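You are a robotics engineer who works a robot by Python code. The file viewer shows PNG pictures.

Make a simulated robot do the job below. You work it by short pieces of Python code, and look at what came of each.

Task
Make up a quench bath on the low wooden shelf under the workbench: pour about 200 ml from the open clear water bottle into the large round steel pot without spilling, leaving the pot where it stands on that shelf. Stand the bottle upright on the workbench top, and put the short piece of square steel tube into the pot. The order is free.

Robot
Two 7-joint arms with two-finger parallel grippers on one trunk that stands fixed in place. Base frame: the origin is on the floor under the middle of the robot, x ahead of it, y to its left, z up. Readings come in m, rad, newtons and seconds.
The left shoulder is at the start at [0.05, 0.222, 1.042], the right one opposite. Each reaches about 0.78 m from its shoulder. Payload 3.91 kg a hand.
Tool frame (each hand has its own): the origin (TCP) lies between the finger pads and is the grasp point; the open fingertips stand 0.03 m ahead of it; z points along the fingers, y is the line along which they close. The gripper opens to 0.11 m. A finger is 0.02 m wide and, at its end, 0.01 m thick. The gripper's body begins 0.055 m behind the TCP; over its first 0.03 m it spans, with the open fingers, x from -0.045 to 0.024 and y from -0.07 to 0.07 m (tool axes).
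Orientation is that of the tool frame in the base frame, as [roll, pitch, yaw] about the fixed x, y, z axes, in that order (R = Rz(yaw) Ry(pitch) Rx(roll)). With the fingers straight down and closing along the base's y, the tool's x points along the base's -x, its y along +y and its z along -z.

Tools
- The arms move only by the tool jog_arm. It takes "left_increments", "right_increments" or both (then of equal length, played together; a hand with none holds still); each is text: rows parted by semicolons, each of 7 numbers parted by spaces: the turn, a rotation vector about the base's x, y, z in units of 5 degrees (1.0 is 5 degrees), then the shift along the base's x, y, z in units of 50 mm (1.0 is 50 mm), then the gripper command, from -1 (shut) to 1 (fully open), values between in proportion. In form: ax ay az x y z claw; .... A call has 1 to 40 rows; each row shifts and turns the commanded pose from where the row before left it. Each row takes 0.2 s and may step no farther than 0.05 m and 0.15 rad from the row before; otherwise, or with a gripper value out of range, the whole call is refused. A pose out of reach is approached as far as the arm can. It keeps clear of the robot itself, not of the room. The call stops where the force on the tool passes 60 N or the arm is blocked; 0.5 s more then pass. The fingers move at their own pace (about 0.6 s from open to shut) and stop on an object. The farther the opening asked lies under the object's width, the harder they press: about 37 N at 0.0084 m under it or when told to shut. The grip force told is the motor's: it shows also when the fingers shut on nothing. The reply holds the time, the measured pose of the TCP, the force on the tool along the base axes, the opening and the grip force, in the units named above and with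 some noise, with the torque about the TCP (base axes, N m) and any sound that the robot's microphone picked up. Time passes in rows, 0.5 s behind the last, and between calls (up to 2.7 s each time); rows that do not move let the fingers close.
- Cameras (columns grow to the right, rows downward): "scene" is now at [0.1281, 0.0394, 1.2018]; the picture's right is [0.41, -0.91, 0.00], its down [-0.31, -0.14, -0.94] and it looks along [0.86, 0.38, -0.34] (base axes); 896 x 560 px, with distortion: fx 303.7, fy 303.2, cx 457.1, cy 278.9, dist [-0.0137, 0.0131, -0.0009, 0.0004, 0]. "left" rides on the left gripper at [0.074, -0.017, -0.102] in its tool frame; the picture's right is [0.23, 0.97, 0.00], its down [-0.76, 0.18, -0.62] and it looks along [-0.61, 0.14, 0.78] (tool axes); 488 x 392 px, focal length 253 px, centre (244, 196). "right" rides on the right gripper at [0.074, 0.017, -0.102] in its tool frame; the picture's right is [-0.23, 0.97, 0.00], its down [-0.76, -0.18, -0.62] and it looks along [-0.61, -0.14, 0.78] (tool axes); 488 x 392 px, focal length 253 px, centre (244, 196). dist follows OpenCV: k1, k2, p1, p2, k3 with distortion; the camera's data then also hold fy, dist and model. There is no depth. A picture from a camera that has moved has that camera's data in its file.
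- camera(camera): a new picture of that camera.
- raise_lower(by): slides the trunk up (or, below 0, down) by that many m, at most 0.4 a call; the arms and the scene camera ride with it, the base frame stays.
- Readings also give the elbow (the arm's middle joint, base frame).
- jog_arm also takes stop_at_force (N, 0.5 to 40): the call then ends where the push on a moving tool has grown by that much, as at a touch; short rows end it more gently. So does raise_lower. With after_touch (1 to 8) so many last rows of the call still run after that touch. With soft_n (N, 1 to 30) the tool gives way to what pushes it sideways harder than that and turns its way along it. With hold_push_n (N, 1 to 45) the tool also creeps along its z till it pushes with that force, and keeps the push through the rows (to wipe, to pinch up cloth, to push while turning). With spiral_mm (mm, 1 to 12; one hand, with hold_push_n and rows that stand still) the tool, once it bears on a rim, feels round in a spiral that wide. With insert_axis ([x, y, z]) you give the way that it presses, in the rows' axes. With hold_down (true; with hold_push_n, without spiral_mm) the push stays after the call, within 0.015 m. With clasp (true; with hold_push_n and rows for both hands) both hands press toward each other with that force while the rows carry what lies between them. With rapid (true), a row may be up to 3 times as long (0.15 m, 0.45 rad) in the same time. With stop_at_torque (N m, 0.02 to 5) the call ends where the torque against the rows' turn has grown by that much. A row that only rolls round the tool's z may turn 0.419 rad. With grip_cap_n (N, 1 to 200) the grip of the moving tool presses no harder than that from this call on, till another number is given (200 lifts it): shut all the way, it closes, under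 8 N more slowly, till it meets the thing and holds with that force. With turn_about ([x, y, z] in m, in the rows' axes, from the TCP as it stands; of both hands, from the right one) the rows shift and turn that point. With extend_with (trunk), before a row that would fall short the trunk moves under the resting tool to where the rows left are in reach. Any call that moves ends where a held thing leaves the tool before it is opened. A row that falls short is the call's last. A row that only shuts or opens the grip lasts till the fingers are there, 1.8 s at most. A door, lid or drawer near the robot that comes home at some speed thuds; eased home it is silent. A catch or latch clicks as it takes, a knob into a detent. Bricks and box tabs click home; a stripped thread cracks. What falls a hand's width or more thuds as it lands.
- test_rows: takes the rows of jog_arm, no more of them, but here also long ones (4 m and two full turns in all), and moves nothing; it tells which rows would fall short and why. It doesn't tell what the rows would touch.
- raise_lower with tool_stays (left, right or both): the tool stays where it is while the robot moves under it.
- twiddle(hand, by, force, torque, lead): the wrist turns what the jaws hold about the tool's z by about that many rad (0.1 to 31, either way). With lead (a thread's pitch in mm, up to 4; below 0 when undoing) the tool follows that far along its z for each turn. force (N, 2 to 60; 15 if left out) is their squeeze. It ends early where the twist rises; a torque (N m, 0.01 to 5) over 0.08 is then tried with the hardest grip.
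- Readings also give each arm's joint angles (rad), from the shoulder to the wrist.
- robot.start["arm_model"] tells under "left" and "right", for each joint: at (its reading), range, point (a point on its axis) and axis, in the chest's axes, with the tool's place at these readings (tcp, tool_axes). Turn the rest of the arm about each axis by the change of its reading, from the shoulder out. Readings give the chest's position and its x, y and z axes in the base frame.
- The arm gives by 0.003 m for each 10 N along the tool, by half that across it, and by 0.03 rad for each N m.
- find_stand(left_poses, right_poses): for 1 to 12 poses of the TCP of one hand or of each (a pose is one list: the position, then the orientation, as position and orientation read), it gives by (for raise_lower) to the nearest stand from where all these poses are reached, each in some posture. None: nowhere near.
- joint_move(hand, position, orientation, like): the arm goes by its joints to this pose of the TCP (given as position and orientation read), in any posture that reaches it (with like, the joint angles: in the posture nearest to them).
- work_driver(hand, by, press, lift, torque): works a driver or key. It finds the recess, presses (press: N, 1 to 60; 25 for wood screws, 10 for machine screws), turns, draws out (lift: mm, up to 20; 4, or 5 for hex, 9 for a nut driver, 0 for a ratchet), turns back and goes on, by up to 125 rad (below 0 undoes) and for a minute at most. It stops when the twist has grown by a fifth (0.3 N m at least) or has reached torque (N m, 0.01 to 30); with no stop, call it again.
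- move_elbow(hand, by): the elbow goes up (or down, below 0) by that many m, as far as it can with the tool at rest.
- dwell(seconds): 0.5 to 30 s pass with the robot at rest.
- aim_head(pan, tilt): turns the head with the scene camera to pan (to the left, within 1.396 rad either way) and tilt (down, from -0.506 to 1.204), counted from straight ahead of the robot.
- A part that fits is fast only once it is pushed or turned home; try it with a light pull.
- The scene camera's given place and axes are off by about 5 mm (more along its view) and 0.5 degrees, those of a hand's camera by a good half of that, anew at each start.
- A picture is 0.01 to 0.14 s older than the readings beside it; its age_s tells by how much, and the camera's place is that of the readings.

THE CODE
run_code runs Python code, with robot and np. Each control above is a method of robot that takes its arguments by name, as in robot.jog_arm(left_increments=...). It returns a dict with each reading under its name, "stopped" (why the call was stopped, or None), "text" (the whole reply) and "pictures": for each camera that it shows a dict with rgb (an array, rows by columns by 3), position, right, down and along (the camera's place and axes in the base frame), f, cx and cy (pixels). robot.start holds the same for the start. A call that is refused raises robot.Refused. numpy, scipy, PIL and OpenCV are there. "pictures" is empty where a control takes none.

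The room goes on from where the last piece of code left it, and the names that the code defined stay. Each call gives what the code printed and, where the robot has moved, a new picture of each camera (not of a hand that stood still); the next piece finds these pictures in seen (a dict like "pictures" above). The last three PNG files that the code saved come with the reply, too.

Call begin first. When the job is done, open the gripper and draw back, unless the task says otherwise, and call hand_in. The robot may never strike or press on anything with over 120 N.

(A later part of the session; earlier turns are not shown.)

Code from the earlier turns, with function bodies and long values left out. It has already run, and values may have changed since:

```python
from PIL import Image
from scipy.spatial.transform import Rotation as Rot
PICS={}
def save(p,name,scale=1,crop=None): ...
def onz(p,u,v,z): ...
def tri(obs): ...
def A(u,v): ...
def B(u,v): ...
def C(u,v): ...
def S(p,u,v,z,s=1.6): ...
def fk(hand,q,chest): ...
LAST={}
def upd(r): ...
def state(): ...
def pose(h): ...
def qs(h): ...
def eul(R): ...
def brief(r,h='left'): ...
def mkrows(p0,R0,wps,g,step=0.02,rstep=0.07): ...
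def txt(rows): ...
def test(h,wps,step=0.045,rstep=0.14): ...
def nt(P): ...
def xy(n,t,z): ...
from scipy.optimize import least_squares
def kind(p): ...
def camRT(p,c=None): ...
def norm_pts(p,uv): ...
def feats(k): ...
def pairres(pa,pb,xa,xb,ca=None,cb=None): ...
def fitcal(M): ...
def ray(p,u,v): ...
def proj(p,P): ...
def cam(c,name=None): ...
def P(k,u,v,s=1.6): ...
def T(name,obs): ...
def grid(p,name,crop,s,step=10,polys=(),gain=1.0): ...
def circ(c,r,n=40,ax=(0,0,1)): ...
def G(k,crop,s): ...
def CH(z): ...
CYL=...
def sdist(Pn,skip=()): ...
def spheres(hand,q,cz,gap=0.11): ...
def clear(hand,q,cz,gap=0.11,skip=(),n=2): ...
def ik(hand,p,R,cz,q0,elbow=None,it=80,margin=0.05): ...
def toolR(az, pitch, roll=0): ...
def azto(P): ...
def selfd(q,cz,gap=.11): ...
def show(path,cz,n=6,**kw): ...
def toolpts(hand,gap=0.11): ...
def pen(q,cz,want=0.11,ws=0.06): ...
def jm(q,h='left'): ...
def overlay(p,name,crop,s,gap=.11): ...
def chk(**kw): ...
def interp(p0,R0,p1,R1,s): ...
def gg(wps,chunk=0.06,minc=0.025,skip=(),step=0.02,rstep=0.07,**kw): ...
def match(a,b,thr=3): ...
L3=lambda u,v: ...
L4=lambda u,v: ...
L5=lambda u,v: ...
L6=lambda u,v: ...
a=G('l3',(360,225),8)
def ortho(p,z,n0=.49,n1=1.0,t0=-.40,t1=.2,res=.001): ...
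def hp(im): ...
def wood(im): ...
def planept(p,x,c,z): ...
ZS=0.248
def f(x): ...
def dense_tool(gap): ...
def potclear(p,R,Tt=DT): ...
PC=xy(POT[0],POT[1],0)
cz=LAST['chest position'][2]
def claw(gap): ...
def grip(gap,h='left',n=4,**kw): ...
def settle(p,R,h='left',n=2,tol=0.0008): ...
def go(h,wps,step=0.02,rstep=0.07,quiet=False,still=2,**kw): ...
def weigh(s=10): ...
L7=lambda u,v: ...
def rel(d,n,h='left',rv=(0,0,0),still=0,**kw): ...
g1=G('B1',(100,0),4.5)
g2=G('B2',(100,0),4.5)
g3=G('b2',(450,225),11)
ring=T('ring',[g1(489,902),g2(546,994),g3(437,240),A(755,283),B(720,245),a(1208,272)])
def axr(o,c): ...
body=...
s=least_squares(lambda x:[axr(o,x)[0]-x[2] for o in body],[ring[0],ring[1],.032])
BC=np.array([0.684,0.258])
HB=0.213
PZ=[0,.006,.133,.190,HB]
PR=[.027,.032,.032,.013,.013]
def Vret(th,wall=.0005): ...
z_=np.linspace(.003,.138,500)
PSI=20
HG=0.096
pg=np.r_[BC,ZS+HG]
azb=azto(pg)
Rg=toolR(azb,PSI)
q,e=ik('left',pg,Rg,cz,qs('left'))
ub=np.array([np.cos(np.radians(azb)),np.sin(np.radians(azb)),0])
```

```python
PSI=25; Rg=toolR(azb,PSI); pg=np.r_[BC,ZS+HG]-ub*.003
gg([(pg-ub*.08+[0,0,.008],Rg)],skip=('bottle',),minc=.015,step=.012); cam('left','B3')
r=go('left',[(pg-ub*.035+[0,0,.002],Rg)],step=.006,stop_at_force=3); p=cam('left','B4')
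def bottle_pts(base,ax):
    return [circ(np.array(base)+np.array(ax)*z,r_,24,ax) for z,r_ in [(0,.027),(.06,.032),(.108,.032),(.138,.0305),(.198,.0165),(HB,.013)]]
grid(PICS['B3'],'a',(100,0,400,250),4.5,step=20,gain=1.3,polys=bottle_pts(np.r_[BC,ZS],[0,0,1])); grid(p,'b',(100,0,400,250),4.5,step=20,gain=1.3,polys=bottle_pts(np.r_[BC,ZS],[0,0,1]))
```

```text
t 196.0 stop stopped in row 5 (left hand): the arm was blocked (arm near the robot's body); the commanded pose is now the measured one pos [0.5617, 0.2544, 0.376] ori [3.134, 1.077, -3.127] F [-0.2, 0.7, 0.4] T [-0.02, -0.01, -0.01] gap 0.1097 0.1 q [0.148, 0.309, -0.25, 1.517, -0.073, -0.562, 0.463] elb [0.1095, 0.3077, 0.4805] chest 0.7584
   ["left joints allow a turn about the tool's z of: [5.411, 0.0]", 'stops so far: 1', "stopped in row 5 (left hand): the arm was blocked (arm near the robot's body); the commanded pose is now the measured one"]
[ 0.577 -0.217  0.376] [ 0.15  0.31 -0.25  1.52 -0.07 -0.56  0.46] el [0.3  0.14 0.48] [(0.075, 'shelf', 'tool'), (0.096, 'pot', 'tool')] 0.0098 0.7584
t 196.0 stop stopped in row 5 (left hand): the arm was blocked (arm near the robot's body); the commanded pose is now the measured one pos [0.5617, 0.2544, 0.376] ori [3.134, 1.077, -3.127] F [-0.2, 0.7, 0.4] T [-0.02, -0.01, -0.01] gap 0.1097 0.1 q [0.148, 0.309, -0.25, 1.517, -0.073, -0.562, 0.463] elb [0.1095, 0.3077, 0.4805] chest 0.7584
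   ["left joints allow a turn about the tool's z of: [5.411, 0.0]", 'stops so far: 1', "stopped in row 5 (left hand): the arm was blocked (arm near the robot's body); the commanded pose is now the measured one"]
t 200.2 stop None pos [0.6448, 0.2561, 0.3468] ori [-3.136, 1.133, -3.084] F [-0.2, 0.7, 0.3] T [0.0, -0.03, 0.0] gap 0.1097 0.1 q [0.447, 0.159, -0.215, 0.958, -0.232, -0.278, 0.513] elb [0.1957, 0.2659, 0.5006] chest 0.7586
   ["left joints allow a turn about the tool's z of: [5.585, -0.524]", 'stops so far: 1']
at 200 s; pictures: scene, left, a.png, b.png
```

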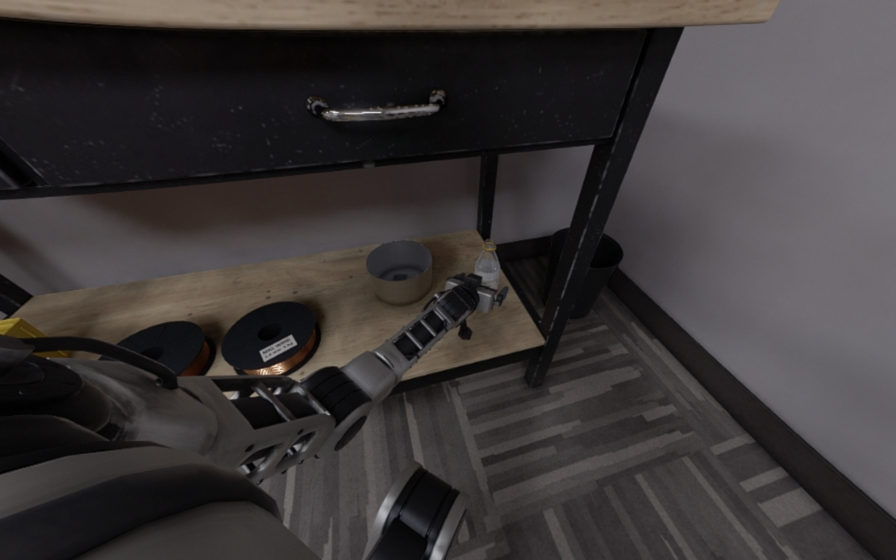

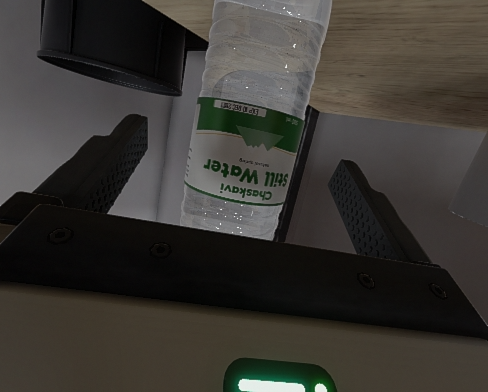

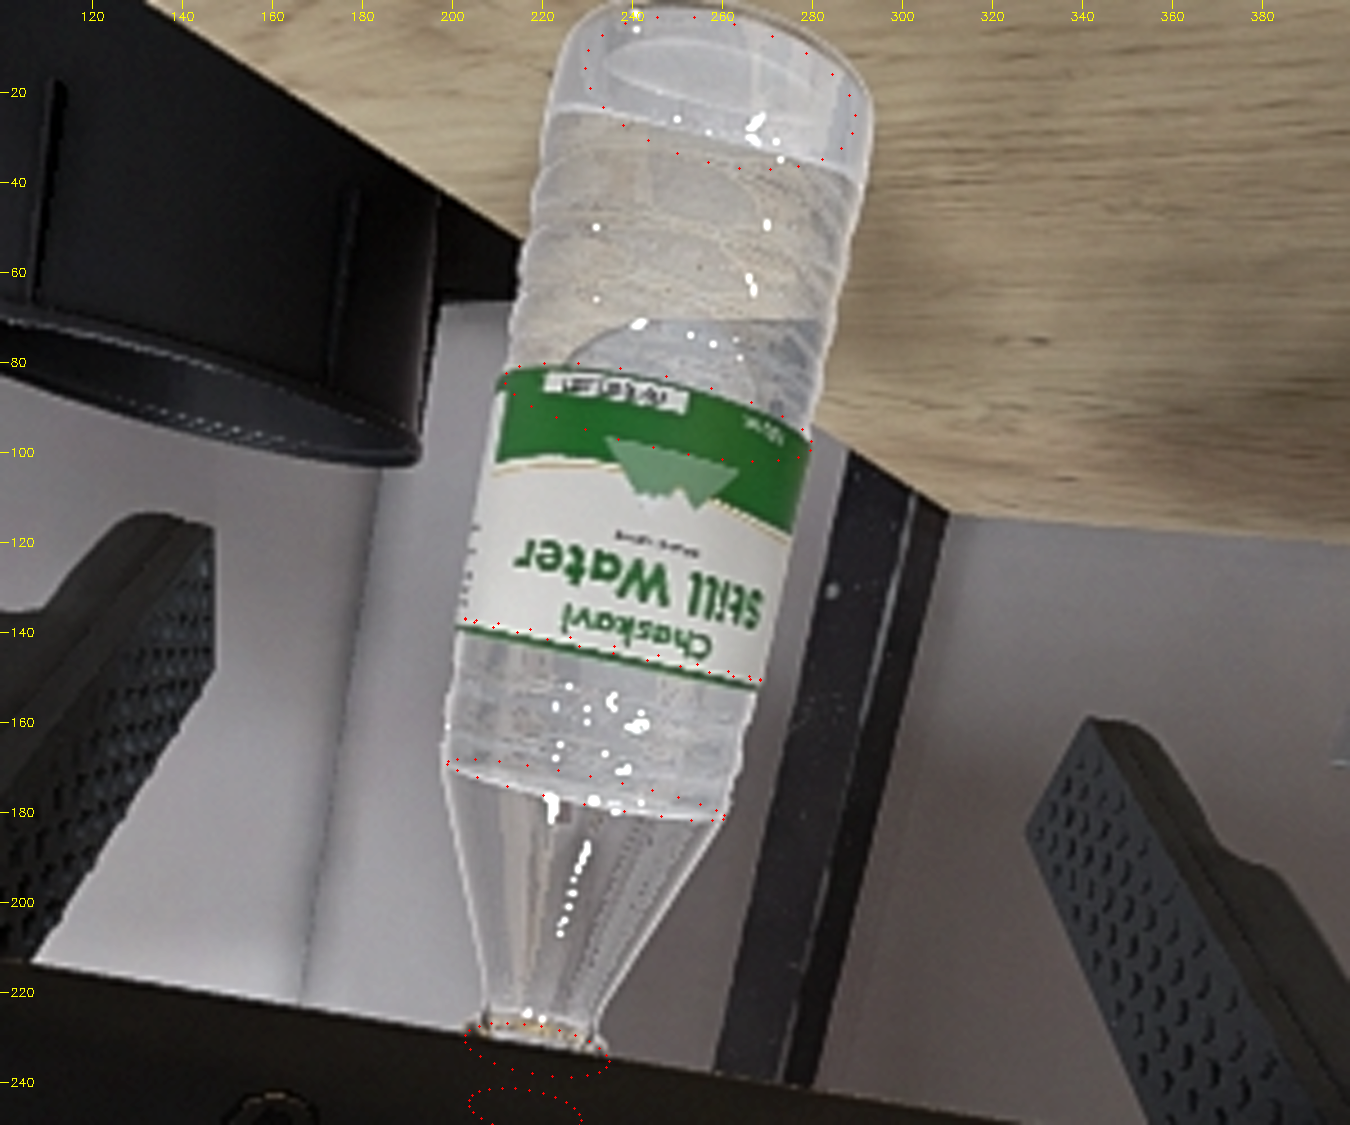

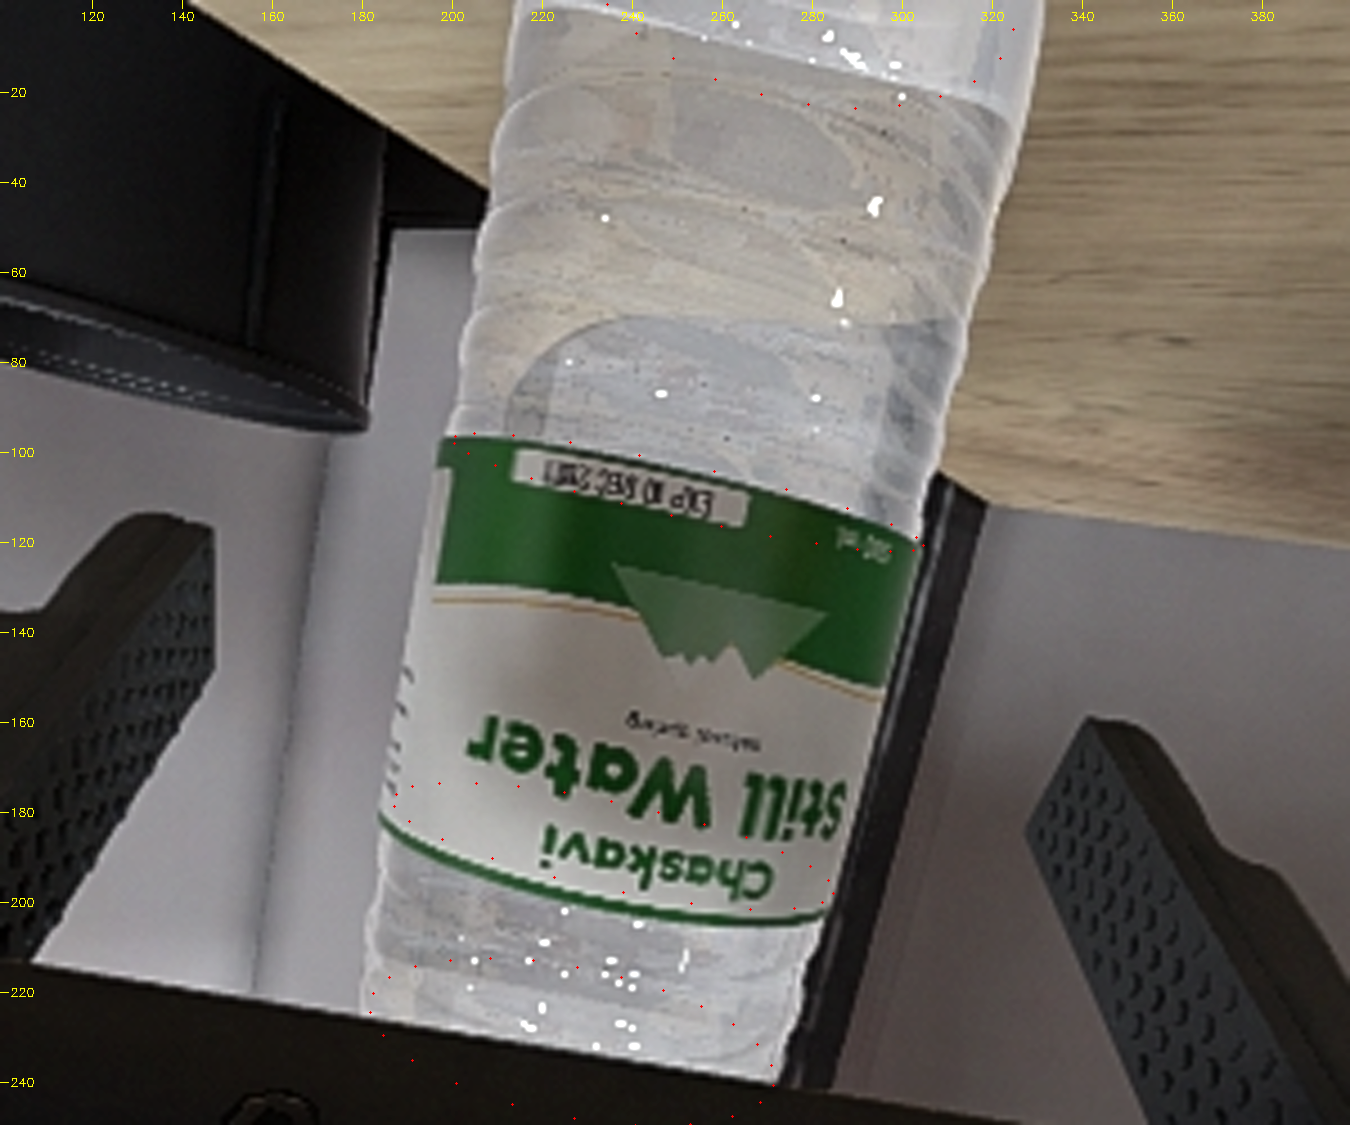

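```python
CYL['bottle']=(*nt(np.r_[BC,0])[:2],.033,.25,.465)
r=upd(robot.move_elbow(hand='left',by=0.05)); brief(r); chk(skip=('bottle',))
print(test('left',[(pg,Rg),(pg+[0,0,.06],Rg)],step=.01)['text'])
if not r['stopped']:
    r=go('left',[(pg,Rg)],step=.005,stop_at_force=3); print(pose('left')[0]-pg); chk(skip=('bottle',))
p=cam('left','B5'); grid(p,'b',(100,0,400,250),4.5,step=20,gain=1.5,polys=bottle_pts(np.r_[BC,ZS],[0,0,1]))
```

```text
t 201.8 stop None pos [0.6445, 0.2563, 0.3467] ori [-3.138, 1.133, -3.084] F [-0.2, 0.0, -0.2] T [0.02, 0.0, 0.0] gap 0.1097 0.0 q [0.665, 0.457, -1.019, 0.96, -0.499, -0.433, 1.566] elb [0.229, 0.3388, 0.5483] chest 0.7583
   ['stops so far: 1']
   clear [(0.035, 'shelf', 'tool'), (0.083, 'pot', 'tool')]
every row is in reach
t 204.0 stop None pos [0.6826, 0.2592, 0.3445] ori [-3.136, 1.133, -3.084] F [0.1, 0.2, -0.6] T [0.0, 0.04, 0.03] gap 0.1097 0.1 q [0.768, 0.304, -0.956, 0.63, -0.627, -0.269, 1.623] elb [0.2616, 0.296, 0.5611] chest 0.7584
   ["left joints allow a turn about the tool's z of: [5.76, -2.443]", 'stops so far: 1']
[0.0016 0.0014 0.0005]
   clear [(0.034, 'shelf', 'tool'), (0.082, 'pot', 'tool')]
at 204 s; pictures: scene, left, b.png
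```

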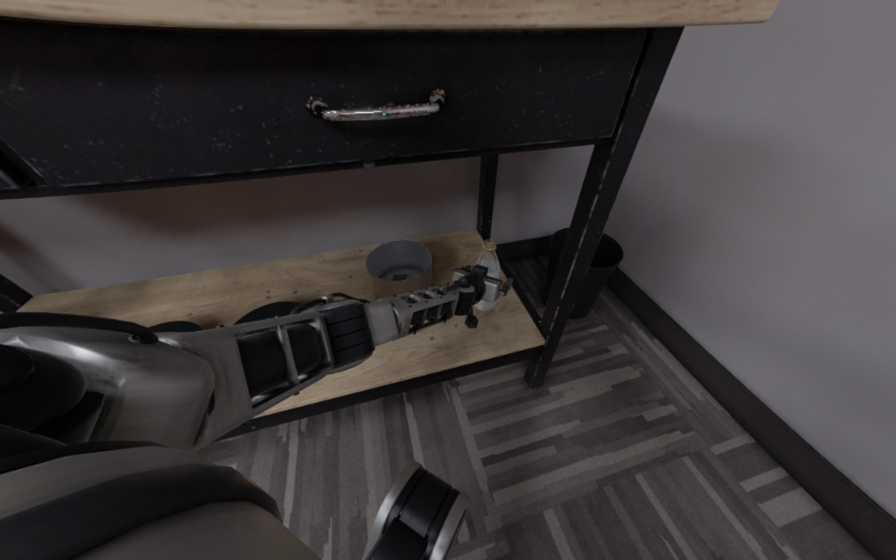

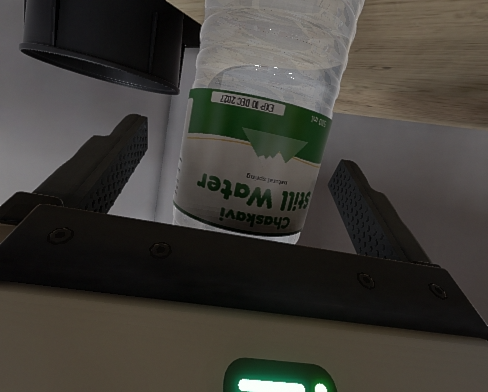

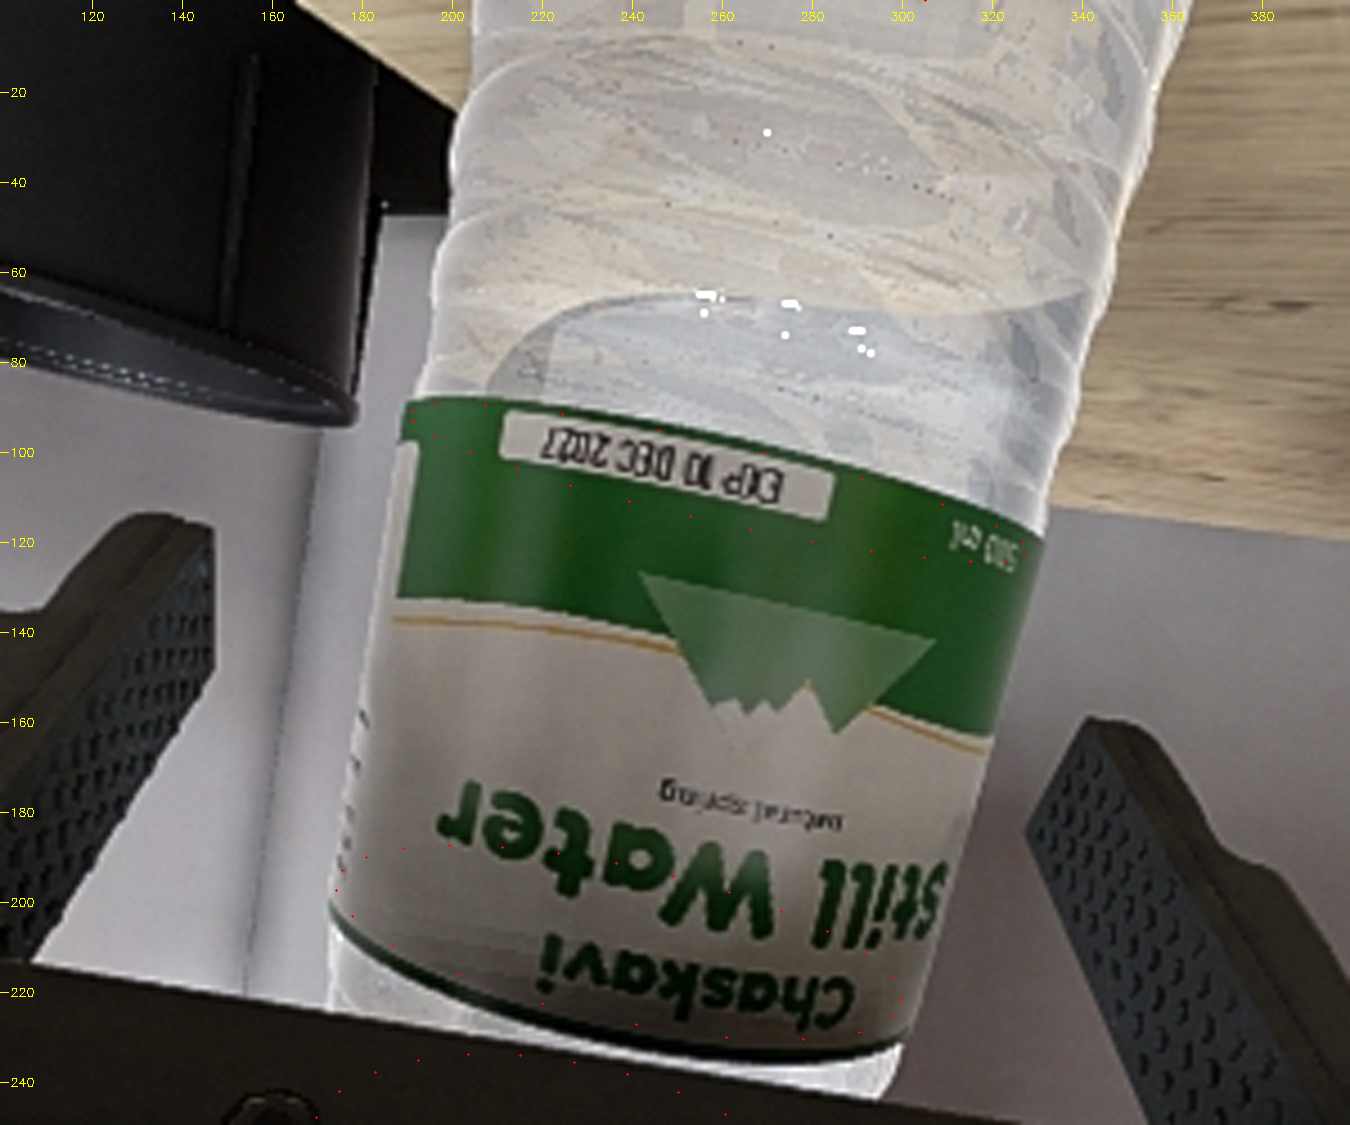

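```python
grip(0.076); W00=weigh(10)
r=grip(0,n=7,grip_cap_n=18)
pgr,Rgr=pose('left'); p=cam('left','B6'); print(LAST.get('left_mean force'))
if 0.055<LAST['left_finger_gap']<0.069:
    rel([0,0,.02],6,still=2); W0=weigh(20); print(W0,W00)
p2=cam('left','B7')
Image.fromarray(np.hstack([grid(p,None,(130,0,380,250),3,step=20,gain=1.5),grid(p2,None,(130,0,380,250),3,step=20,gain=1.5)])).save('a.png')
```

```text
t 206.0 stop None pos [0.6825, 0.2593, 0.3445] ori [-3.138, 1.133, -3.084] F [0.1, 0.2, 0.0] T [-0.03, 0.02, -0.03] gap 0.0758 0.0 q [0.768, 0.304, -0.956, 0.63, -0.627, -0.269, 1.623] elb [0.2616, 0.296, 0.5611] chest 0.7584
   ["left joints allow a turn about the tool's z of: [5.76, -2.443]", 'stops so far: 1']
mean F [-0.02, -0.01, 0.03] gap 0.0758 0.1
t 218.4 stop None pos [0.6828, 0.2592, 0.3447] ori [-3.135, 1.133, -3.082] F [-0.3, -0.7, -0.1] T [-0.06, -0.05, 0.0] gap 0.0613 17.6 q [0.766, 0.307, -0.956, 0.637, -0.627, -0.269, 1.623] elb [0.2588, 0.2951, 0.56] chest 0.7584
   ["left joints allow a turn about the tool's z of: [5.76, -2.443]", 'stops so far: 1']
[0.48, -0.69, 0.04]
t 220.3 stop None pos [0.6824, 0.2586, 0.3644] ori [-3.14, 1.131, -3.086] F [1.1, -1.1, -3.7] T [0.0, -0.03, 0.01] gap 0.0612 17.3 q [0.78, 0.38, -1.033, 0.775, -0.422, -0.346, 1.499] elb [0.2533, 0.3161, 0.5659] chest 0.7583
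   ["left joints allow a turn about the tool's z of: [5.585, -2.443]", 'stops so far: 1']
mean F [0.02, 0.02, -4.11] gap 0.0612 17.5
4.11 -0.03
at 240 s; pictures: scene, left, a.png
```

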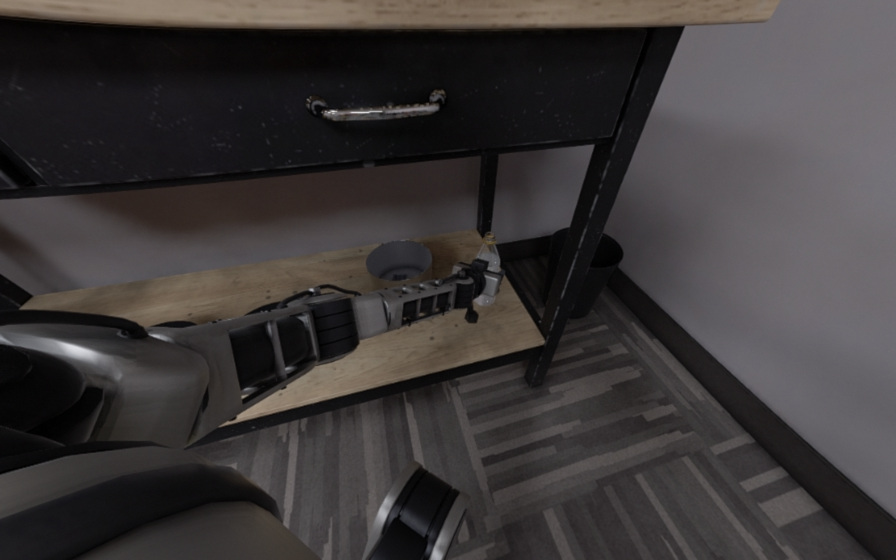

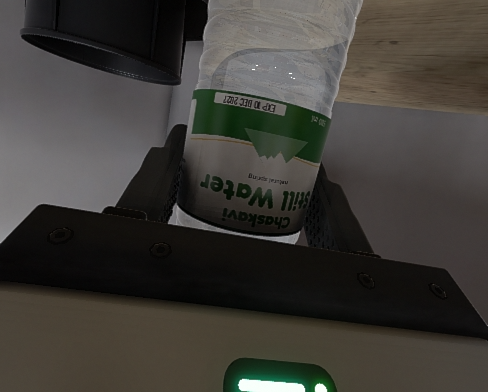

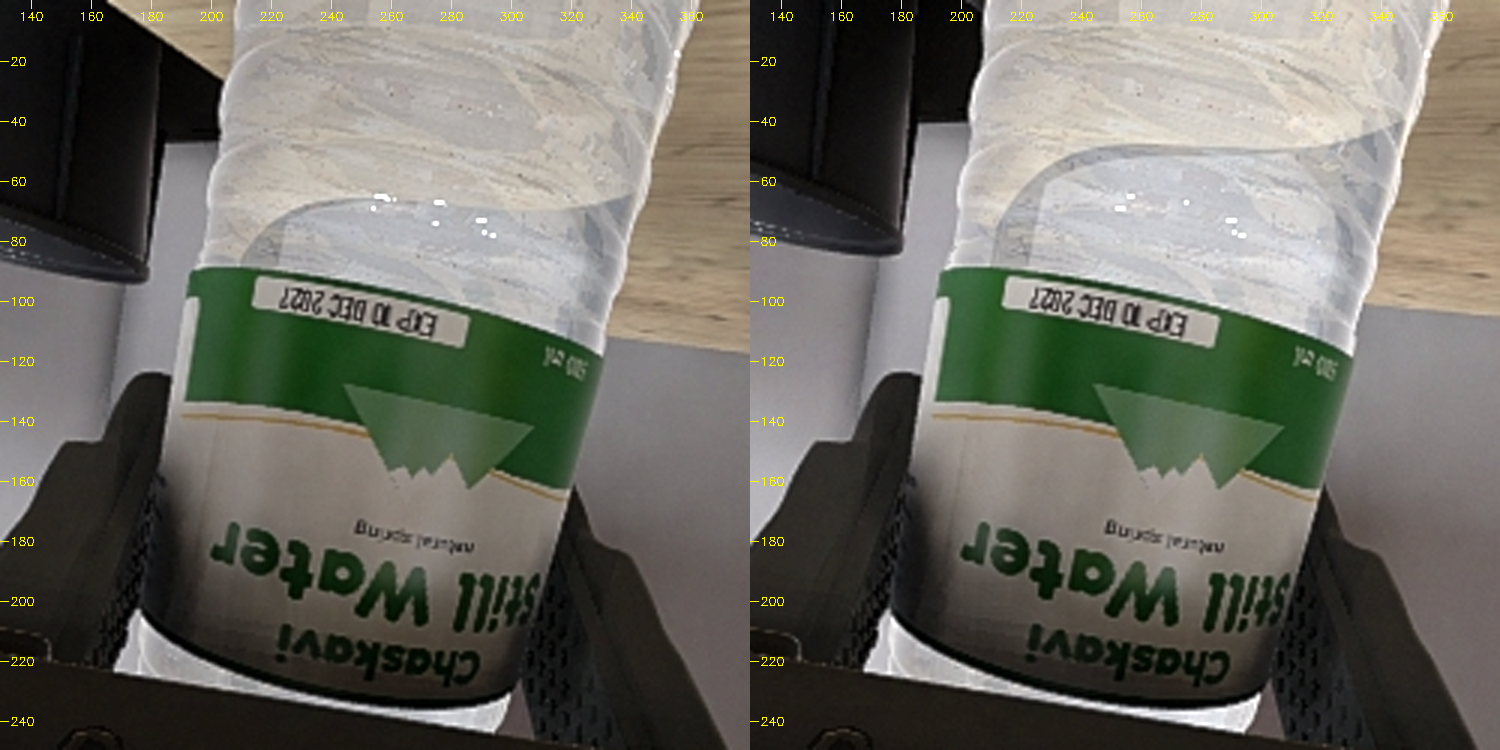

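```python
AT=Rgr.T@np.array([0,0,1.]); BT=Rgr.T@(np.r_[BC,ZS]-pgr); BT[1]=0-AT[1]*HG; print(AT,BT)
BP=np.concatenate([circ(BT+AT*z,np.interp(z,PZ,PR)+(0.004 if .193<z<.203 else .0005),24,AT) for z in np.linspace(0,HB,44)])
def binfo(p,R):
    ax=R@AT; th=np.degrees(np.arccos(ax[2])); dn=np.array([0,0,-1.])+ax*ax[2]; dn/=max(np.linalg.norm(dn),1e-6)
    mouth=p+R@(BT+AT*HB); return th,mouth+dn*.012,np.degrees(np.arctan2(ax[1],ax[0]))
def bclear(p,R,skip=('bottle',)):
    o=sdist(nt(p+BP@R.T),skip); return sorted([(round(float(d.min()),3),k) for k,d in o.items()])[:2]
from scipy.optimize import brentq
AZP=14
def Rtilt(th):
    if th<=0.5: return toolR(AZP,PSI,0)
    ph=brentq(lambda f_:np.degrees(np.arccos((toolR(AZP,PSI,-f_)@AT)[2]))-th,0.5,140); return toolR(AZP,PSI,-ph)
hd=np.radians(binfo(np.zeros(3),Rtilt(84))[2]); hv=np.array([np.cos(hd),np.sin(hd),0]); hp_=np.array([hv[1],-hv[0],0]); print(np.degrees(hd),hp_)
def ppose(th,back=None,z=None):
    R=Rtilt(th)
    if back is None: back=np.interp(th,[0,30,50,65,72],[.15,.10,.055,.03,.025])
    if z is None: z=np.interp(th,[0,30,50,65,74,82,90],[.53,.495,.455,.422,.403,.392,.385])
    lip=PC-hv*back+hp_*.012; lip[2]=z
    return lip-binfo(np.zeros(3),R)[1],R
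q=qs('left'); DT2=dense_tool(.062)
for th in [1,10,20,30,40,50,60,65,70,74,78,82,86,90,93]:
    p,R=ppose(th); q,e=ik('left',p,R,cz,q)
    print(th,nt(p),np.round(q,2),round(e,4),bclear(p,R),round(potclear(p,R,DT2),3),clear('left',q,cz,.062,skip=('bottle','pot')))
```

```text
[-0.9057 -0.0028 -0.4239] [0.0871 0.0003 0.042 ]
128.91837312693067 [0.778  0.6282 0.    ]
1 [ 0.7893 -0.2524  0.4128] [ 1.06  0.25 -1.    0.14 -0.41 -0.09  1.55] 0.0073 [(0.039, 'pot'), (0.067, 'shelf')] 0.061 [(0.055, 'drawer', 'upper'), (0.074, 'handle', 'upper')]
10 [ 0.7819 -0.2532  0.4059] [ 1.04  0.24 -0.89  0.14 -0.61 -0.09  1.81] 0.0052 [(0.048, 'pot'), (0.057, 'shelf')] 0.05 [(0.06, 'drawer', 'upper'), (0.078, 'handle', 'upper')]
20 [ 0.7764 -0.2543  0.4015] [ 1.03  0.23 -0.8   0.14 -0.75 -0.09  2.06] 0.0037 [(0.052, 'shelf'), (0.055, 'pot')] 0.043 [(0.064, 'drawer', 'upper'), (0.081, 'handle', 'upper')]
30 [ 0.773  -0.2547  0.4004] [ 1.02  0.22 -0.72  0.14 -0.82 -0.09  2.25] 0.0019 [(0.054, 'shelf'), (0.058, 'pot')] 0.043 [(0.065, 'drawer', 'upper'), (0.082, 'handle', 'upper')]
40 [ 0.7727 -0.248   0.3937] [ 1.    0.22 -0.63  0.14 -0.99 -0.08  2.53] 0.0016 [(0.049, 'pot'), (0.053, 'shelf')] 0.034 [(0.069, 'drawer', 'upper'), (0.085, 'handle', 'upper')]
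50 [ 0.7748 -0.2392  0.3896] [ 0.98  0.24 -0.55  0.16 -1.1  -0.07  2.75] 0.0011 [(0.037, 'pot'), (0.057, 'shelf')] 0.024 [(0.071, 'drawer', 'upper'), (0.087, 'handle', 'upper')]
60 [ 0.7789 -0.2338  0.3855] [ 0.96  0.23 -0.35  0.16 -1.29 -0.04  2.95] 0.0049 [(0.026, 'pot'), (0.063, 'shelf')] 0.019 [(0.072, 'drawer', 'upper'), (0.088, 'handle', 'upper')]
65 [ 0.7819 -0.2299  0.384 ] [ 0.96  0.23 -0.14  0.16 -1.4  -0.02  2.95] 0.0057 [(0.021, 'pot'), (0.067, 'shelf')] 0.016 [(0.073, 'drawer', 'upper'), (0.088, 'shelf', 'tool')]
70 [ 0.785  -0.23    0.3833] [ 0.96  0.22  0.03  0.16 -1.47 -0.    2.95] 0.0081 [(0.017, 'pot'), (0.073, 'shelf')] 0.017 [(0.072, 'drawer', 'upper'), (0.088, 'handle', 'upper')]
74 [ 0.7878 -0.2309  0.3829] [ 0.97  0.2   0.21  0.15 -1.44  0.01  2.82] 0.0108 [(0.015, 'pot'), (0.078, 'shelf')] 0.015 [(0.07, 'drawer', 'upper'), (0.087, 'handle', 'upper')]
78 [ 0.7908 -0.2326  0.3855] [ 0.98  0.21  0.22  0.14 -1.4   0.01  2.86] 0.0124 [(0.015, 'pot'), (0.086, 'shelf')] 0.015 [(0.067, 'drawer', 'upper'), (0.084, 'handle', 'upper')]
82 [ 0.7943 -0.2336  0.3882] [ 0.99  0.22  0.08  0.13 -1.28  0.    2.95] 0.0145 [(0.016, 'pot'), (0.094, 'shelf')] 0.015 [(0.064, 'drawer', 'upper'), (0.081, 'handle', 'upper')]
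86 [ 0.7981 -0.234   0.3929] [ 1.    0.25 -0.3   0.13 -0.82 -0.02  2.95] 0.015 [(0.018, 'pot'), (0.105, 'shelf')] 0.017 [(0.062, 'drawer', 'upper'), (0.079, 'handle', 'upper')]
90 [ 0.8022 -0.2338  0.3975] [ 1.01  0.26 -0.46  0.14 -0.56 -0.03  2.95] 0.0158 [(0.021, 'pot'), (0.116, 'shelf')] 0.018 [(0.059, 'drawer', 'upper'), (0.077, 'handle', 'upper')]
93 [ 0.8056 -0.2331  0.4036] [ 1.01  0.28 -0.59  0.17 -0.4  -0.05  2.95] 0.0224 [(0.025, 'pot'), (0.12, 'shelf')] 0.022 [(0.059, 'drawer', 'upper'), (0.078, 'handle', 'upper')]
at 240 s; pictures: none, as the robot has not moved
```

```python
Rb0=Rot.from_euler('z',-azto(pg),degrees=True).as_matrix()@Rgr
def Rpour(beta,th,gam): return Rot.from_euler('ZYZ',[beta,th,gam],degrees=True).as_matrix()@Rb0
def ppose(th,beta,gam,off=0.008,back=None,z=None):
    R=Rpour(beta,th,gam); hv=np.array([np.cos(np.radians(beta)),np.sin(np.radians(beta)),0]); hq=np.array([hv[1],-hv[0],0])
    if back is None: back=np.interp(th,[0,30,50,65,72],[.125,.095,.055,.03,.025])
    if z is None: z=np.interp(th,[0,30,50,65,74,82,90],[.53,.495,.457,.425,.406,.395,.388])
    lip=PC-hv*back+hq*off; lip[2]=z
    l=R@(BT+AT*HB)+Rot.from_euler('ZY',[beta,th],degrees=True).apply([.012,0,0])
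    return lip-l,R
for beta in (95,100,105,110,115):
    for gam in (-80,-90,-100,-110,-120):
        o=[]
        for th in (0,30,60,76,88):
            p,R=ppose(th,beta,gam); W=p-R[:,2]*.19; sw=W-[.05,.2235,cz]
            o.append((round(float(np.linalg.norm(sw)),3),round(potclear(p,R,DT2),3),int(np.degrees(np.arccos(sw@R[:,2]/np.linalg.norm(sw))))))
        print(beta,gam,o,'pitch',round(np.degrees(np.arcsin(-R[2,2]))))
```

```text
95 -80 [(0.517, 0.044, 5), (0.524, 0.044, 14), (0.552, 0.021, 33), (0.568, 0.008, 42), (0.573, 0.007, 48)] pitch 10
95 -90 [(0.519, 0.044, 11), (0.534, 0.042, 26), (0.569, 0.013, 43), (0.585, 0.002, 51), (0.589, 0.002, 55)] pitch 1
95 -100 [(0.527, 0.046, 22), (0.55, 0.035, 37), (0.59, 0.005, 54), (0.607, 0.0, 60), (0.61, 0.0, 64)] pitch -8
95 -110 [(0.541, 0.049, 34), (0.571, 0.025, 49), (0.616, 0.001, 64), (0.633, -0.003, 70), (0.635, 0.001, 73)] pitch -17
95 -120 [(0.56, 0.042, 45), (0.595, 0.017, 59), (0.644, -0.011, 74), (0.661, -0.014, 79), (0.662, -0.007, 82)] pitch -26
100 -80 [(0.528, 0.044, 9), (0.534, 0.044, 8), (0.556, 0.021, 28), (0.57, 0.008, 37), (0.574, 0.007, 43)] pitch 10
100 -90 [(0.527, 0.044, 6), (0.541, 0.042, 20), (0.571, 0.013, 38), (0.586, 0.002, 46), (0.59, 0.002, 51)] pitch 1
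100 -100 [(0.533, 0.046, 16), (0.554, 0.035, 32), (0.591, 0.005, 49), (0.608, 0.0, 56), (0.611, 0.0, 60)] pitch -8
100 -110 [(0.544, 0.049, 28), (0.573, 0.025, 43), (0.616, 0.001, 60), (0.633, -0.003, 66), (0.636, 0.001, 69)] pitch -17
100 -120 [(0.56, 0.042, 39), (0.595, 0.017, 54), (0.643, -0.011, 70), (0.661, -0.014, 76), (0.663, -0.007, 78)] pitch -26
105 -80 [(0.541, 0.044, 14), (0.545, 0.044, 3), (0.561, 0.021, 22), (0.573, 0.008, 32), (0.576, 0.007, 38)] pitch 10
105 -90 [(0.537, 0.044, 4), (0.55, 0.042, 15), (0.574, 0.013, 33), (0.588, 0.002, 42), (0.592, 0.002, 47)] pitch 1
105 -100 [(0.54, 0.046, 11), (0.56, 0.035, 27), (0.593, 0.005, 45), (0.609, 0.0, 52), (0.613, 0.0, 56)] pitch -8
105 -110 [(0.548, 0.049, 22), (0.576, 0.025, 38), (0.616, 0.001, 55), (0.634, -0.003, 62), (0.638, 0.001, 66)] pitch -17
105 -120 [(0.562, 0.042, 34), (0.597, 0.017, 49), (0.643, -0.011, 66), (0.662, -0.014, 72), (0.665, -0.007, 75)] pitch -26
110 -80 [(0.556, 0.044, 20), (0.558, 0.044, 5), (0.568, 0.021, 17), (0.577, 0.008, 27), (0.58, 0.007, 33)] pitch 10
110 -90 [(0.549, 0.044, 8), (0.559, 0.042, 11), (0.579, 0.013, 29), (0.592, 0.002, 38), (0.595, 0.002, 43)] pitch 1
110 -100 [(0.548, 0.046, 5), (0.568, 0.035, 22), (0.597, 0.005, 40), (0.612, 0.0, 48), (0.616, 0.0, 53)] pitch -8
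110 -110 [(0.553, 0.049, 16), (0.581, 0.025, 33), (0.618, 0.001, 51), (0.636, -0.003, 59), (0.641, 0.001, 63)] pitch -17
110 -120 [(0.565, 0.042, 28), (0.599, 0.017, 44), (0.644, -0.011, 62), (0.663, -0.014, 69), (0.669, -0.007, 73)] pitch -26
115 -80 [(0.572, 0.044, 25), (0.571, 0.044, 10), (0.575, 0.021, 13), (0.583, 0.008, 23), (0.585, 0.007, 29)] pitch 10
115 -90 [(0.562, 0.044, 13), (0.571, 0.042, 8), (0.586, 0.013, 25), (0.597, 0.002, 34), (0.6, 0.002, 39)] pitch 1
115 -100 [(0.558, 0.046, 3), (0.576, 0.035, 18), (0.601, 0.005, 37), (0.616, 0.0, 45), (0.621, 0.0, 50)] pitch -8
115 -110 [(0.56, 0.049, 11), (0.587, 0.025, 28), (0.622, 0.001, 48), (0.64, -0.003, 56), (0.645, 0.001, 60)] pitch -17
115 -120 [(0.569, 0.042, 22), (0.603, 0.017, 39), (0.646, -0.011, 58), (0.666, -0.014, 66), (0.673, -0.007, 70)] pitch -26
at 240 s; pictures: none, as the robot has not moved
```

```python
BETA=102
def gamma(th): return np.interp(th,[0,74],[-103,-62])
def PP(th,**kw): return ppose(th,BETA,gamma(th),**kw)
q=qs('left')
for th in [0,10,20,30,40,50,60,65,70,74,78,82,86,90,93]:
    p,R=PP(th); q,e=ik('left',p,R,cz,q)
    print(th,nt(p),np.round(q,2),round(e,4),round(np.linalg.norm(p-R[:,2]*.19-[.05,.2235,cz]),3),bclear(p,R),round(potclear(p,R,DT2),3),clear('left',q,cz,.062,skip=('bottle','pot'),n=1),np.round(fk('left',q,CH(cz))[2][3],2))
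p0,R0=pose('left')
wp=[(p0+[0,0,.03],R0)]+[PP(t) for t in [0,15,30,45,60,70,76,82,88,91]]
print(test('left',wp,step=.03,rstep=.1)['text'])
```

```text
0 [ 0.7316 -0.21    0.4137] [ 0.85  0.73 -1.18  0.97 -0.05 -0.18  1.33] 0.0 0.538 [(0.014, 'pot'), (0.068, 'shelf')] 0.047 [(0.052, 'drawer', 'upper')] [0.23 0.41 0.61]
10 [ 0.726  -0.2185  0.4059] [ 0.75  0.66 -0.98  0.94 -0.11 -0.18  1.42] 0.0 0.54 [(0.033, 'pot'), (0.057, 'shelf')] 0.04 [(0.076, 'drawer', 'upper')] [0.23 0.39 0.59]
20 [ 0.721  -0.2262  0.4015] [ 0.7   0.6  -0.85  0.93 -0.11 -0.2   1.5 ] 0.0 0.542 [(0.047, 'pot'), (0.052, 'shelf')] 0.038 [(0.091, 'drawer', 'upper')] [0.22 0.38 0.57]
30 [ 0.7169 -0.2325  0.4003] [ 0.68  0.56 -0.78  0.94 -0.06 -0.23  1.57] 0.0 0.541 [(0.054, 'shelf'), (0.057, 'pot')] 0.042 [(0.099, 'drawer', 'upper')] [0.22 0.37 0.57]
40 [ 0.7194 -0.2288  0.3947] [ 0.68  0.56 -0.77  0.91  0.06 -0.23  1.64] 0.0 0.544 [(0.05, 'pot'), (0.054, 'shelf')] 0.035 [(0.099, 'drawer', 'upper')] [0.22 0.37 0.56]
50 [ 0.7233 -0.2228  0.3917] [ 0.71  0.58 -0.82  0.89  0.25 -0.21  1.7 ] 0.0 0.546 [(0.04, 'pot'), (0.059, 'shelf')] 0.028 [(0.091, 'drawer', 'upper')] [0.23 0.37 0.57]
60 [ 0.727  -0.2172  0.3882] [ 0.78  0.63 -0.97  0.86  0.54 -0.18  1.74] 0.0 0.549 [(0.029, 'pot'), (0.066, 'shelf')] 0.024 [(0.075, 'drawer', 'upper')] [0.23 0.38 0.59]
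65 [ 0.7295 -0.2133  0.3871] [ 0.84  0.66 -1.13  0.84  0.75 -0.13  1.75] 0.0 0.552 [(0.024, 'pot'), (0.07, 'shelf')] 0.022 [(0.062, 'drawer', 'upper')] [0.24 0.39 0.6 ]
70 [ 0.7299 -0.2128  0.3864] [ 0.94  0.69 -1.37  0.81  1.02 -0.07  1.76] 0.0 0.554 [(0.02, 'pot'), (0.076, 'shelf')] 0.024 [(0.044, 'drawer', 'upper')] [0.25 0.4  0.62]
74 [ 0.7297 -0.213   0.386 ] [ 1.11  0.68 -1.77  0.79  1.26  0.05  1.89] 0.0 0.557 [(0.018, 'pot'), (0.081, 'shelf')] 0.025 [(0.017, 'drawer', 'upper')] [0.27 0.4  0.65]
78 [ 0.7291 -0.214   0.3886] [ 1.17  0.67 -1.96  0.77  1.26  0.16  2.09] 0.0 0.558 [(0.018, 'pot'), (0.089, 'shelf')] 0.023 [(0.007, 'drawer', 'upper')] [0.27 0.39 0.66]
82 [ 0.7288 -0.2144  0.3912] [ 1.2   0.66 -2.05  0.75  1.23  0.24  2.24] 0.0 0.56 [(0.019, 'pot'), (0.098, 'shelf')] 0.021 [(0.003, 'drawer', 'upper')] [0.28 0.39 0.66]
86 [ 0.7288 -0.2144  0.3959] [ 1.21  0.66 -2.09  0.74  1.22  0.3   2.35] 0.0 0.561 [(0.021, 'pot'), (0.108, 'shelf')] 0.021 [(0.001, 'drawer', 'upper')] [0.28 0.39 0.66]
90 [ 0.7292 -0.2139  0.4005] [ 1.21  0.66 -2.12  0.72  1.2   0.37  2.44] 0.0 0.562 [(0.023, 'pot'), (0.119, 'shelf')] 0.021 [(0.001, 'drawer', 'upper')] [0.28 0.39 0.66]
93 [ 0.7296 -0.2132  0.4066] [ 1.22  0.66 -2.14  0.72  1.19  0.41  2.5 ] 0.0 0.562 [(0.027, 'pot'), (0.123, 'shelf')] 0.024 [(-0.001, 'drawer', 'upper')] [0.28 0.39 0.66]
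every row is in reach
at 240 s; pictures: scene
```

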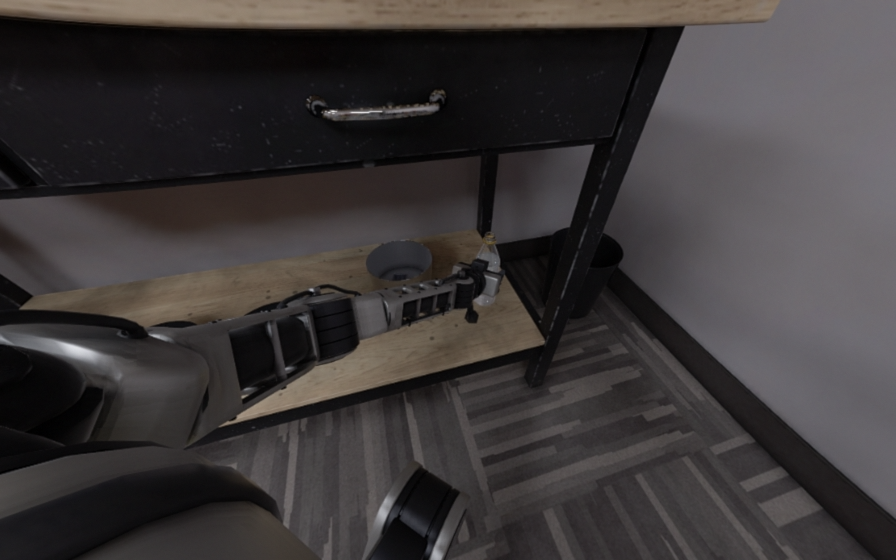

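```python
def gamma(th): return np.interp(th,[0,74],[-100,-54])
def PP(th,dz=0):
    return ppose(th,BETA,gamma(th),off=0.010,back=np.interp(th,[0,30,50,65,72],[.15,.10,.055,.03,.025]),z=dz+np.interp(th,[0,30,50,65,74,82,90],[.525,.495,.457,.425,.406,.395,.388]))
q=qs('left')
for th in [0,20,40,60,70,78,86,92]:
    p,R=PP(th); q,e=ik('left',p,R,cz,q,elbow=np.array([.2,.33,.53]))
    print(th,nt(p),np.round(q,2),round(e,4),round(np.linalg.norm(p-R[:,2]*.19-[.05,.2235,cz]),3),bclear(p,R),round(potclear(p,R,DT2),3),clear('left',q,cz,.062,skip=('bottle','pot'),n=1),np.round(fk('left',q,CH(cz))[2][3],2))
def stat():
    p,R=pose('left'); th,lip,hd_=binfo(p,R)
    print('tilt %.2f head %.1f'%(th,hd_),'lip-pot',np.round(lip-PC,3),bclear(p,R),round(potclear(p,R,DT2),3),clear('left',qs('left'),LAST['chest position'][2],.062,skip=('bottle','pot'),n=1),'q',np.round(qs('left'),2),'el',LAST['left_elbow'])
    return th
p0,R0=pose('left')
r=go('left',[(p0+[0,0,.02],R0),PP(0)],step=.007,rstep=.03,quiet=True); stat()
if not r['stopped']:
    r=go('left',[PP(10),PP(20)],step=.007,rstep=.035,quiet=True); stat()
```

```text
0 [ 0.7196 -0.2321  0.4087] [ 0.56  0.38 -0.27  0.96  0.4  -0.35  0.07] 0.0 0.538 [(0.039, 'pot'), (0.063, 'shelf')] 0.056 [(0.098, 'shelf', 'tool')] [0.22 0.33 0.53]
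20 [ 0.7163 -0.2371  0.3998] [ 0.58  0.38 -0.35  0.94  0.11 -0.31  0.81] 0.0 0.541 [(0.051, 'shelf'), (0.058, 'pot')] 0.045 [(0.098, 'shelf', 'tool')] [0.22 0.33 0.53]
40 [ 0.7197 -0.232   0.3948] [ 0.59  0.37 -0.33  0.92  0.2  -0.39  1.11] 0.0 0.542 [(0.052, 'pot'), (0.054, 'shelf')] 0.038 [(0.101, 'shelf', 'tool')] [0.22 0.32 0.54]
60 [ 0.7286 -0.2184  0.3884] [ 0.63  0.37 -0.21  0.86  0.55 -0.51  1.06] 0.0 0.549 [(0.029, 'pot'), (0.066, 'shelf')] 0.026 [(0.089, 'shelf', 'tool')] [0.23 0.33 0.54]
70 [ 0.7316 -0.214   0.3865] [ 0.67  0.36 -0.14  0.79  0.72 -0.6   1.02] 0.0 0.556 [(0.02, 'pot'), (0.076, 'shelf')] 0.026 [(0.087, 'shelf', 'tool')] [0.24 0.33 0.55]
78 [ 0.7309 -0.2151  0.3887] [ 0.69  0.36 -0.09  0.74  0.87 -0.64  0.96] 0.0 0.561 [(0.018, 'pot'), (0.089, 'shelf')] 0.031 [(0.089, 'shelf', 'tool')] [0.24 0.33 0.56]
86 [ 0.7306 -0.2155  0.396 ] [ 0.7   0.37 -0.04  0.71  1.05 -0.67  0.86] 0.0 0.564 [(0.021, 'pot'), (0.108, 'shelf')] 0.028 [(0.096, 'shelf', 'tool')] [0.25 0.33 0.56]
92 [ 0.7312 -0.2146  0.4047] [ 0.71  0.37  0.01  0.69  1.16 -0.71  0.81] 0.0 0.565 [(0.026, 'pot'), (0.121, 'shelf')] 0.03 [(0.105, 'shelf', 'tool')] [0.25 0.33 0.56]
tilt 0.40 head -174.0 lip-pot [ 0.03  -0.158  0.525] [(0.039, 'pot'), (0.063, 'shelf')] 0.055 [(0.063, 'drawer', 'upper')] q [ 0.84  0.66 -1.16  0.96 -0.17 -0.28  1.43] el [0.2377, 0.3884, 0.5991]
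tilt 19.98 head 101.9 lip-pot [ 0.036 -0.111  0.504] [(0.05, 'shelf'), (0.057, 'pot')] 0.044 [(0.089, 'drawer', 'upper')] q [ 0.74  0.56 -0.91  0.92 -0.18 -0.31  1.62] el [0.2349, 0.3683, 0.5779]
at 247 s; pictures: scene, left
```

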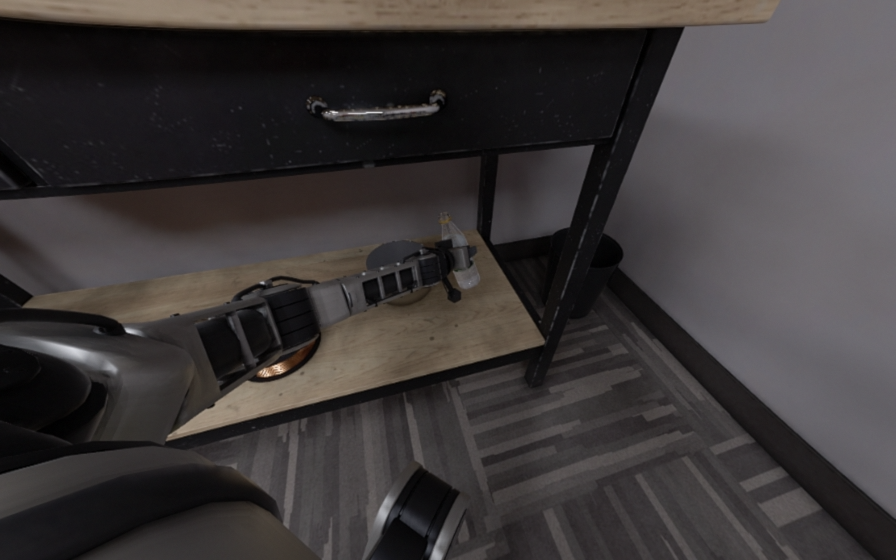

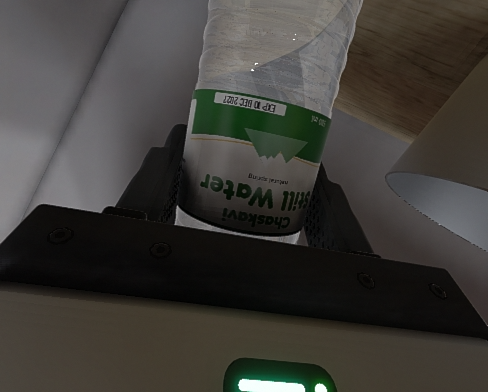

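```python
r=upd(robot.move_elbow(hand='left',by=-0.035)); stat()
for ths in [(30,40),(50,60)]:
    if r['stopped']: break
    r=go('left',[PP(t) for t in ths],step=.007,rstep=.03,quiet=True); stat()
upd(robot.aim_head(pan=0.62,tilt=0.5))
def look(name,out='a',s=7,gain=1.6,model=True):
    p=cam('scene',name); pp,R=pose('left'); c=proj(p,PC+[.02,-.05,.36])[0].astype(int)
    crop=(c[0]-75,c[1]-50,c[0]+75,c[1]+60)
    return grid(p,out,crop,s,step=0,gain=gain,polys=([circ(pp+R@(BT+AT*z),r_,10,R@AT) for z,r_ in [(0,.027),(.198,.0165),(HB,.013)]] if model else []))
look('p60',s=9); w=weigh(10)
```

```text
tilt 19.88 head 102.0 lip-pot [ 0.034 -0.111  0.506] [(0.051, 'shelf'), (0.057, 'pot')] 0.045 [(0.098, 'shelf', 'tool')] q [ 0.61  0.44 -0.51  0.92  0.03 -0.3   1.04] el [0.2219, 0.3391, 0.5454]
tilt 40.14 head 101.9 lip-pot [ 0.026 -0.073  0.474] [(0.051, 'pot'), (0.053, 'shelf')] 0.037 [(0.101, 'shelf', 'tool')] q [ 0.61  0.39 -0.39  0.91  0.19 -0.38  1.18] el [0.224, 0.3283, 0.5406]
tilt 59.69 head 102.2 lip-pot [ 0.019 -0.036  0.437] [(0.031, 'pot'), (0.066, 'shelf')] 0.027 [(0.09, 'shelf', 'tool')] q [ 0.65  0.42 -0.36  0.85  0.57 -0.47  1.18] el [0.2334, 0.3394, 0.5531]
mean F [0.01, 0.01, -4.15] gap 0.0613 18.2
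at 266 s; pictures: scene, left, a.png
```

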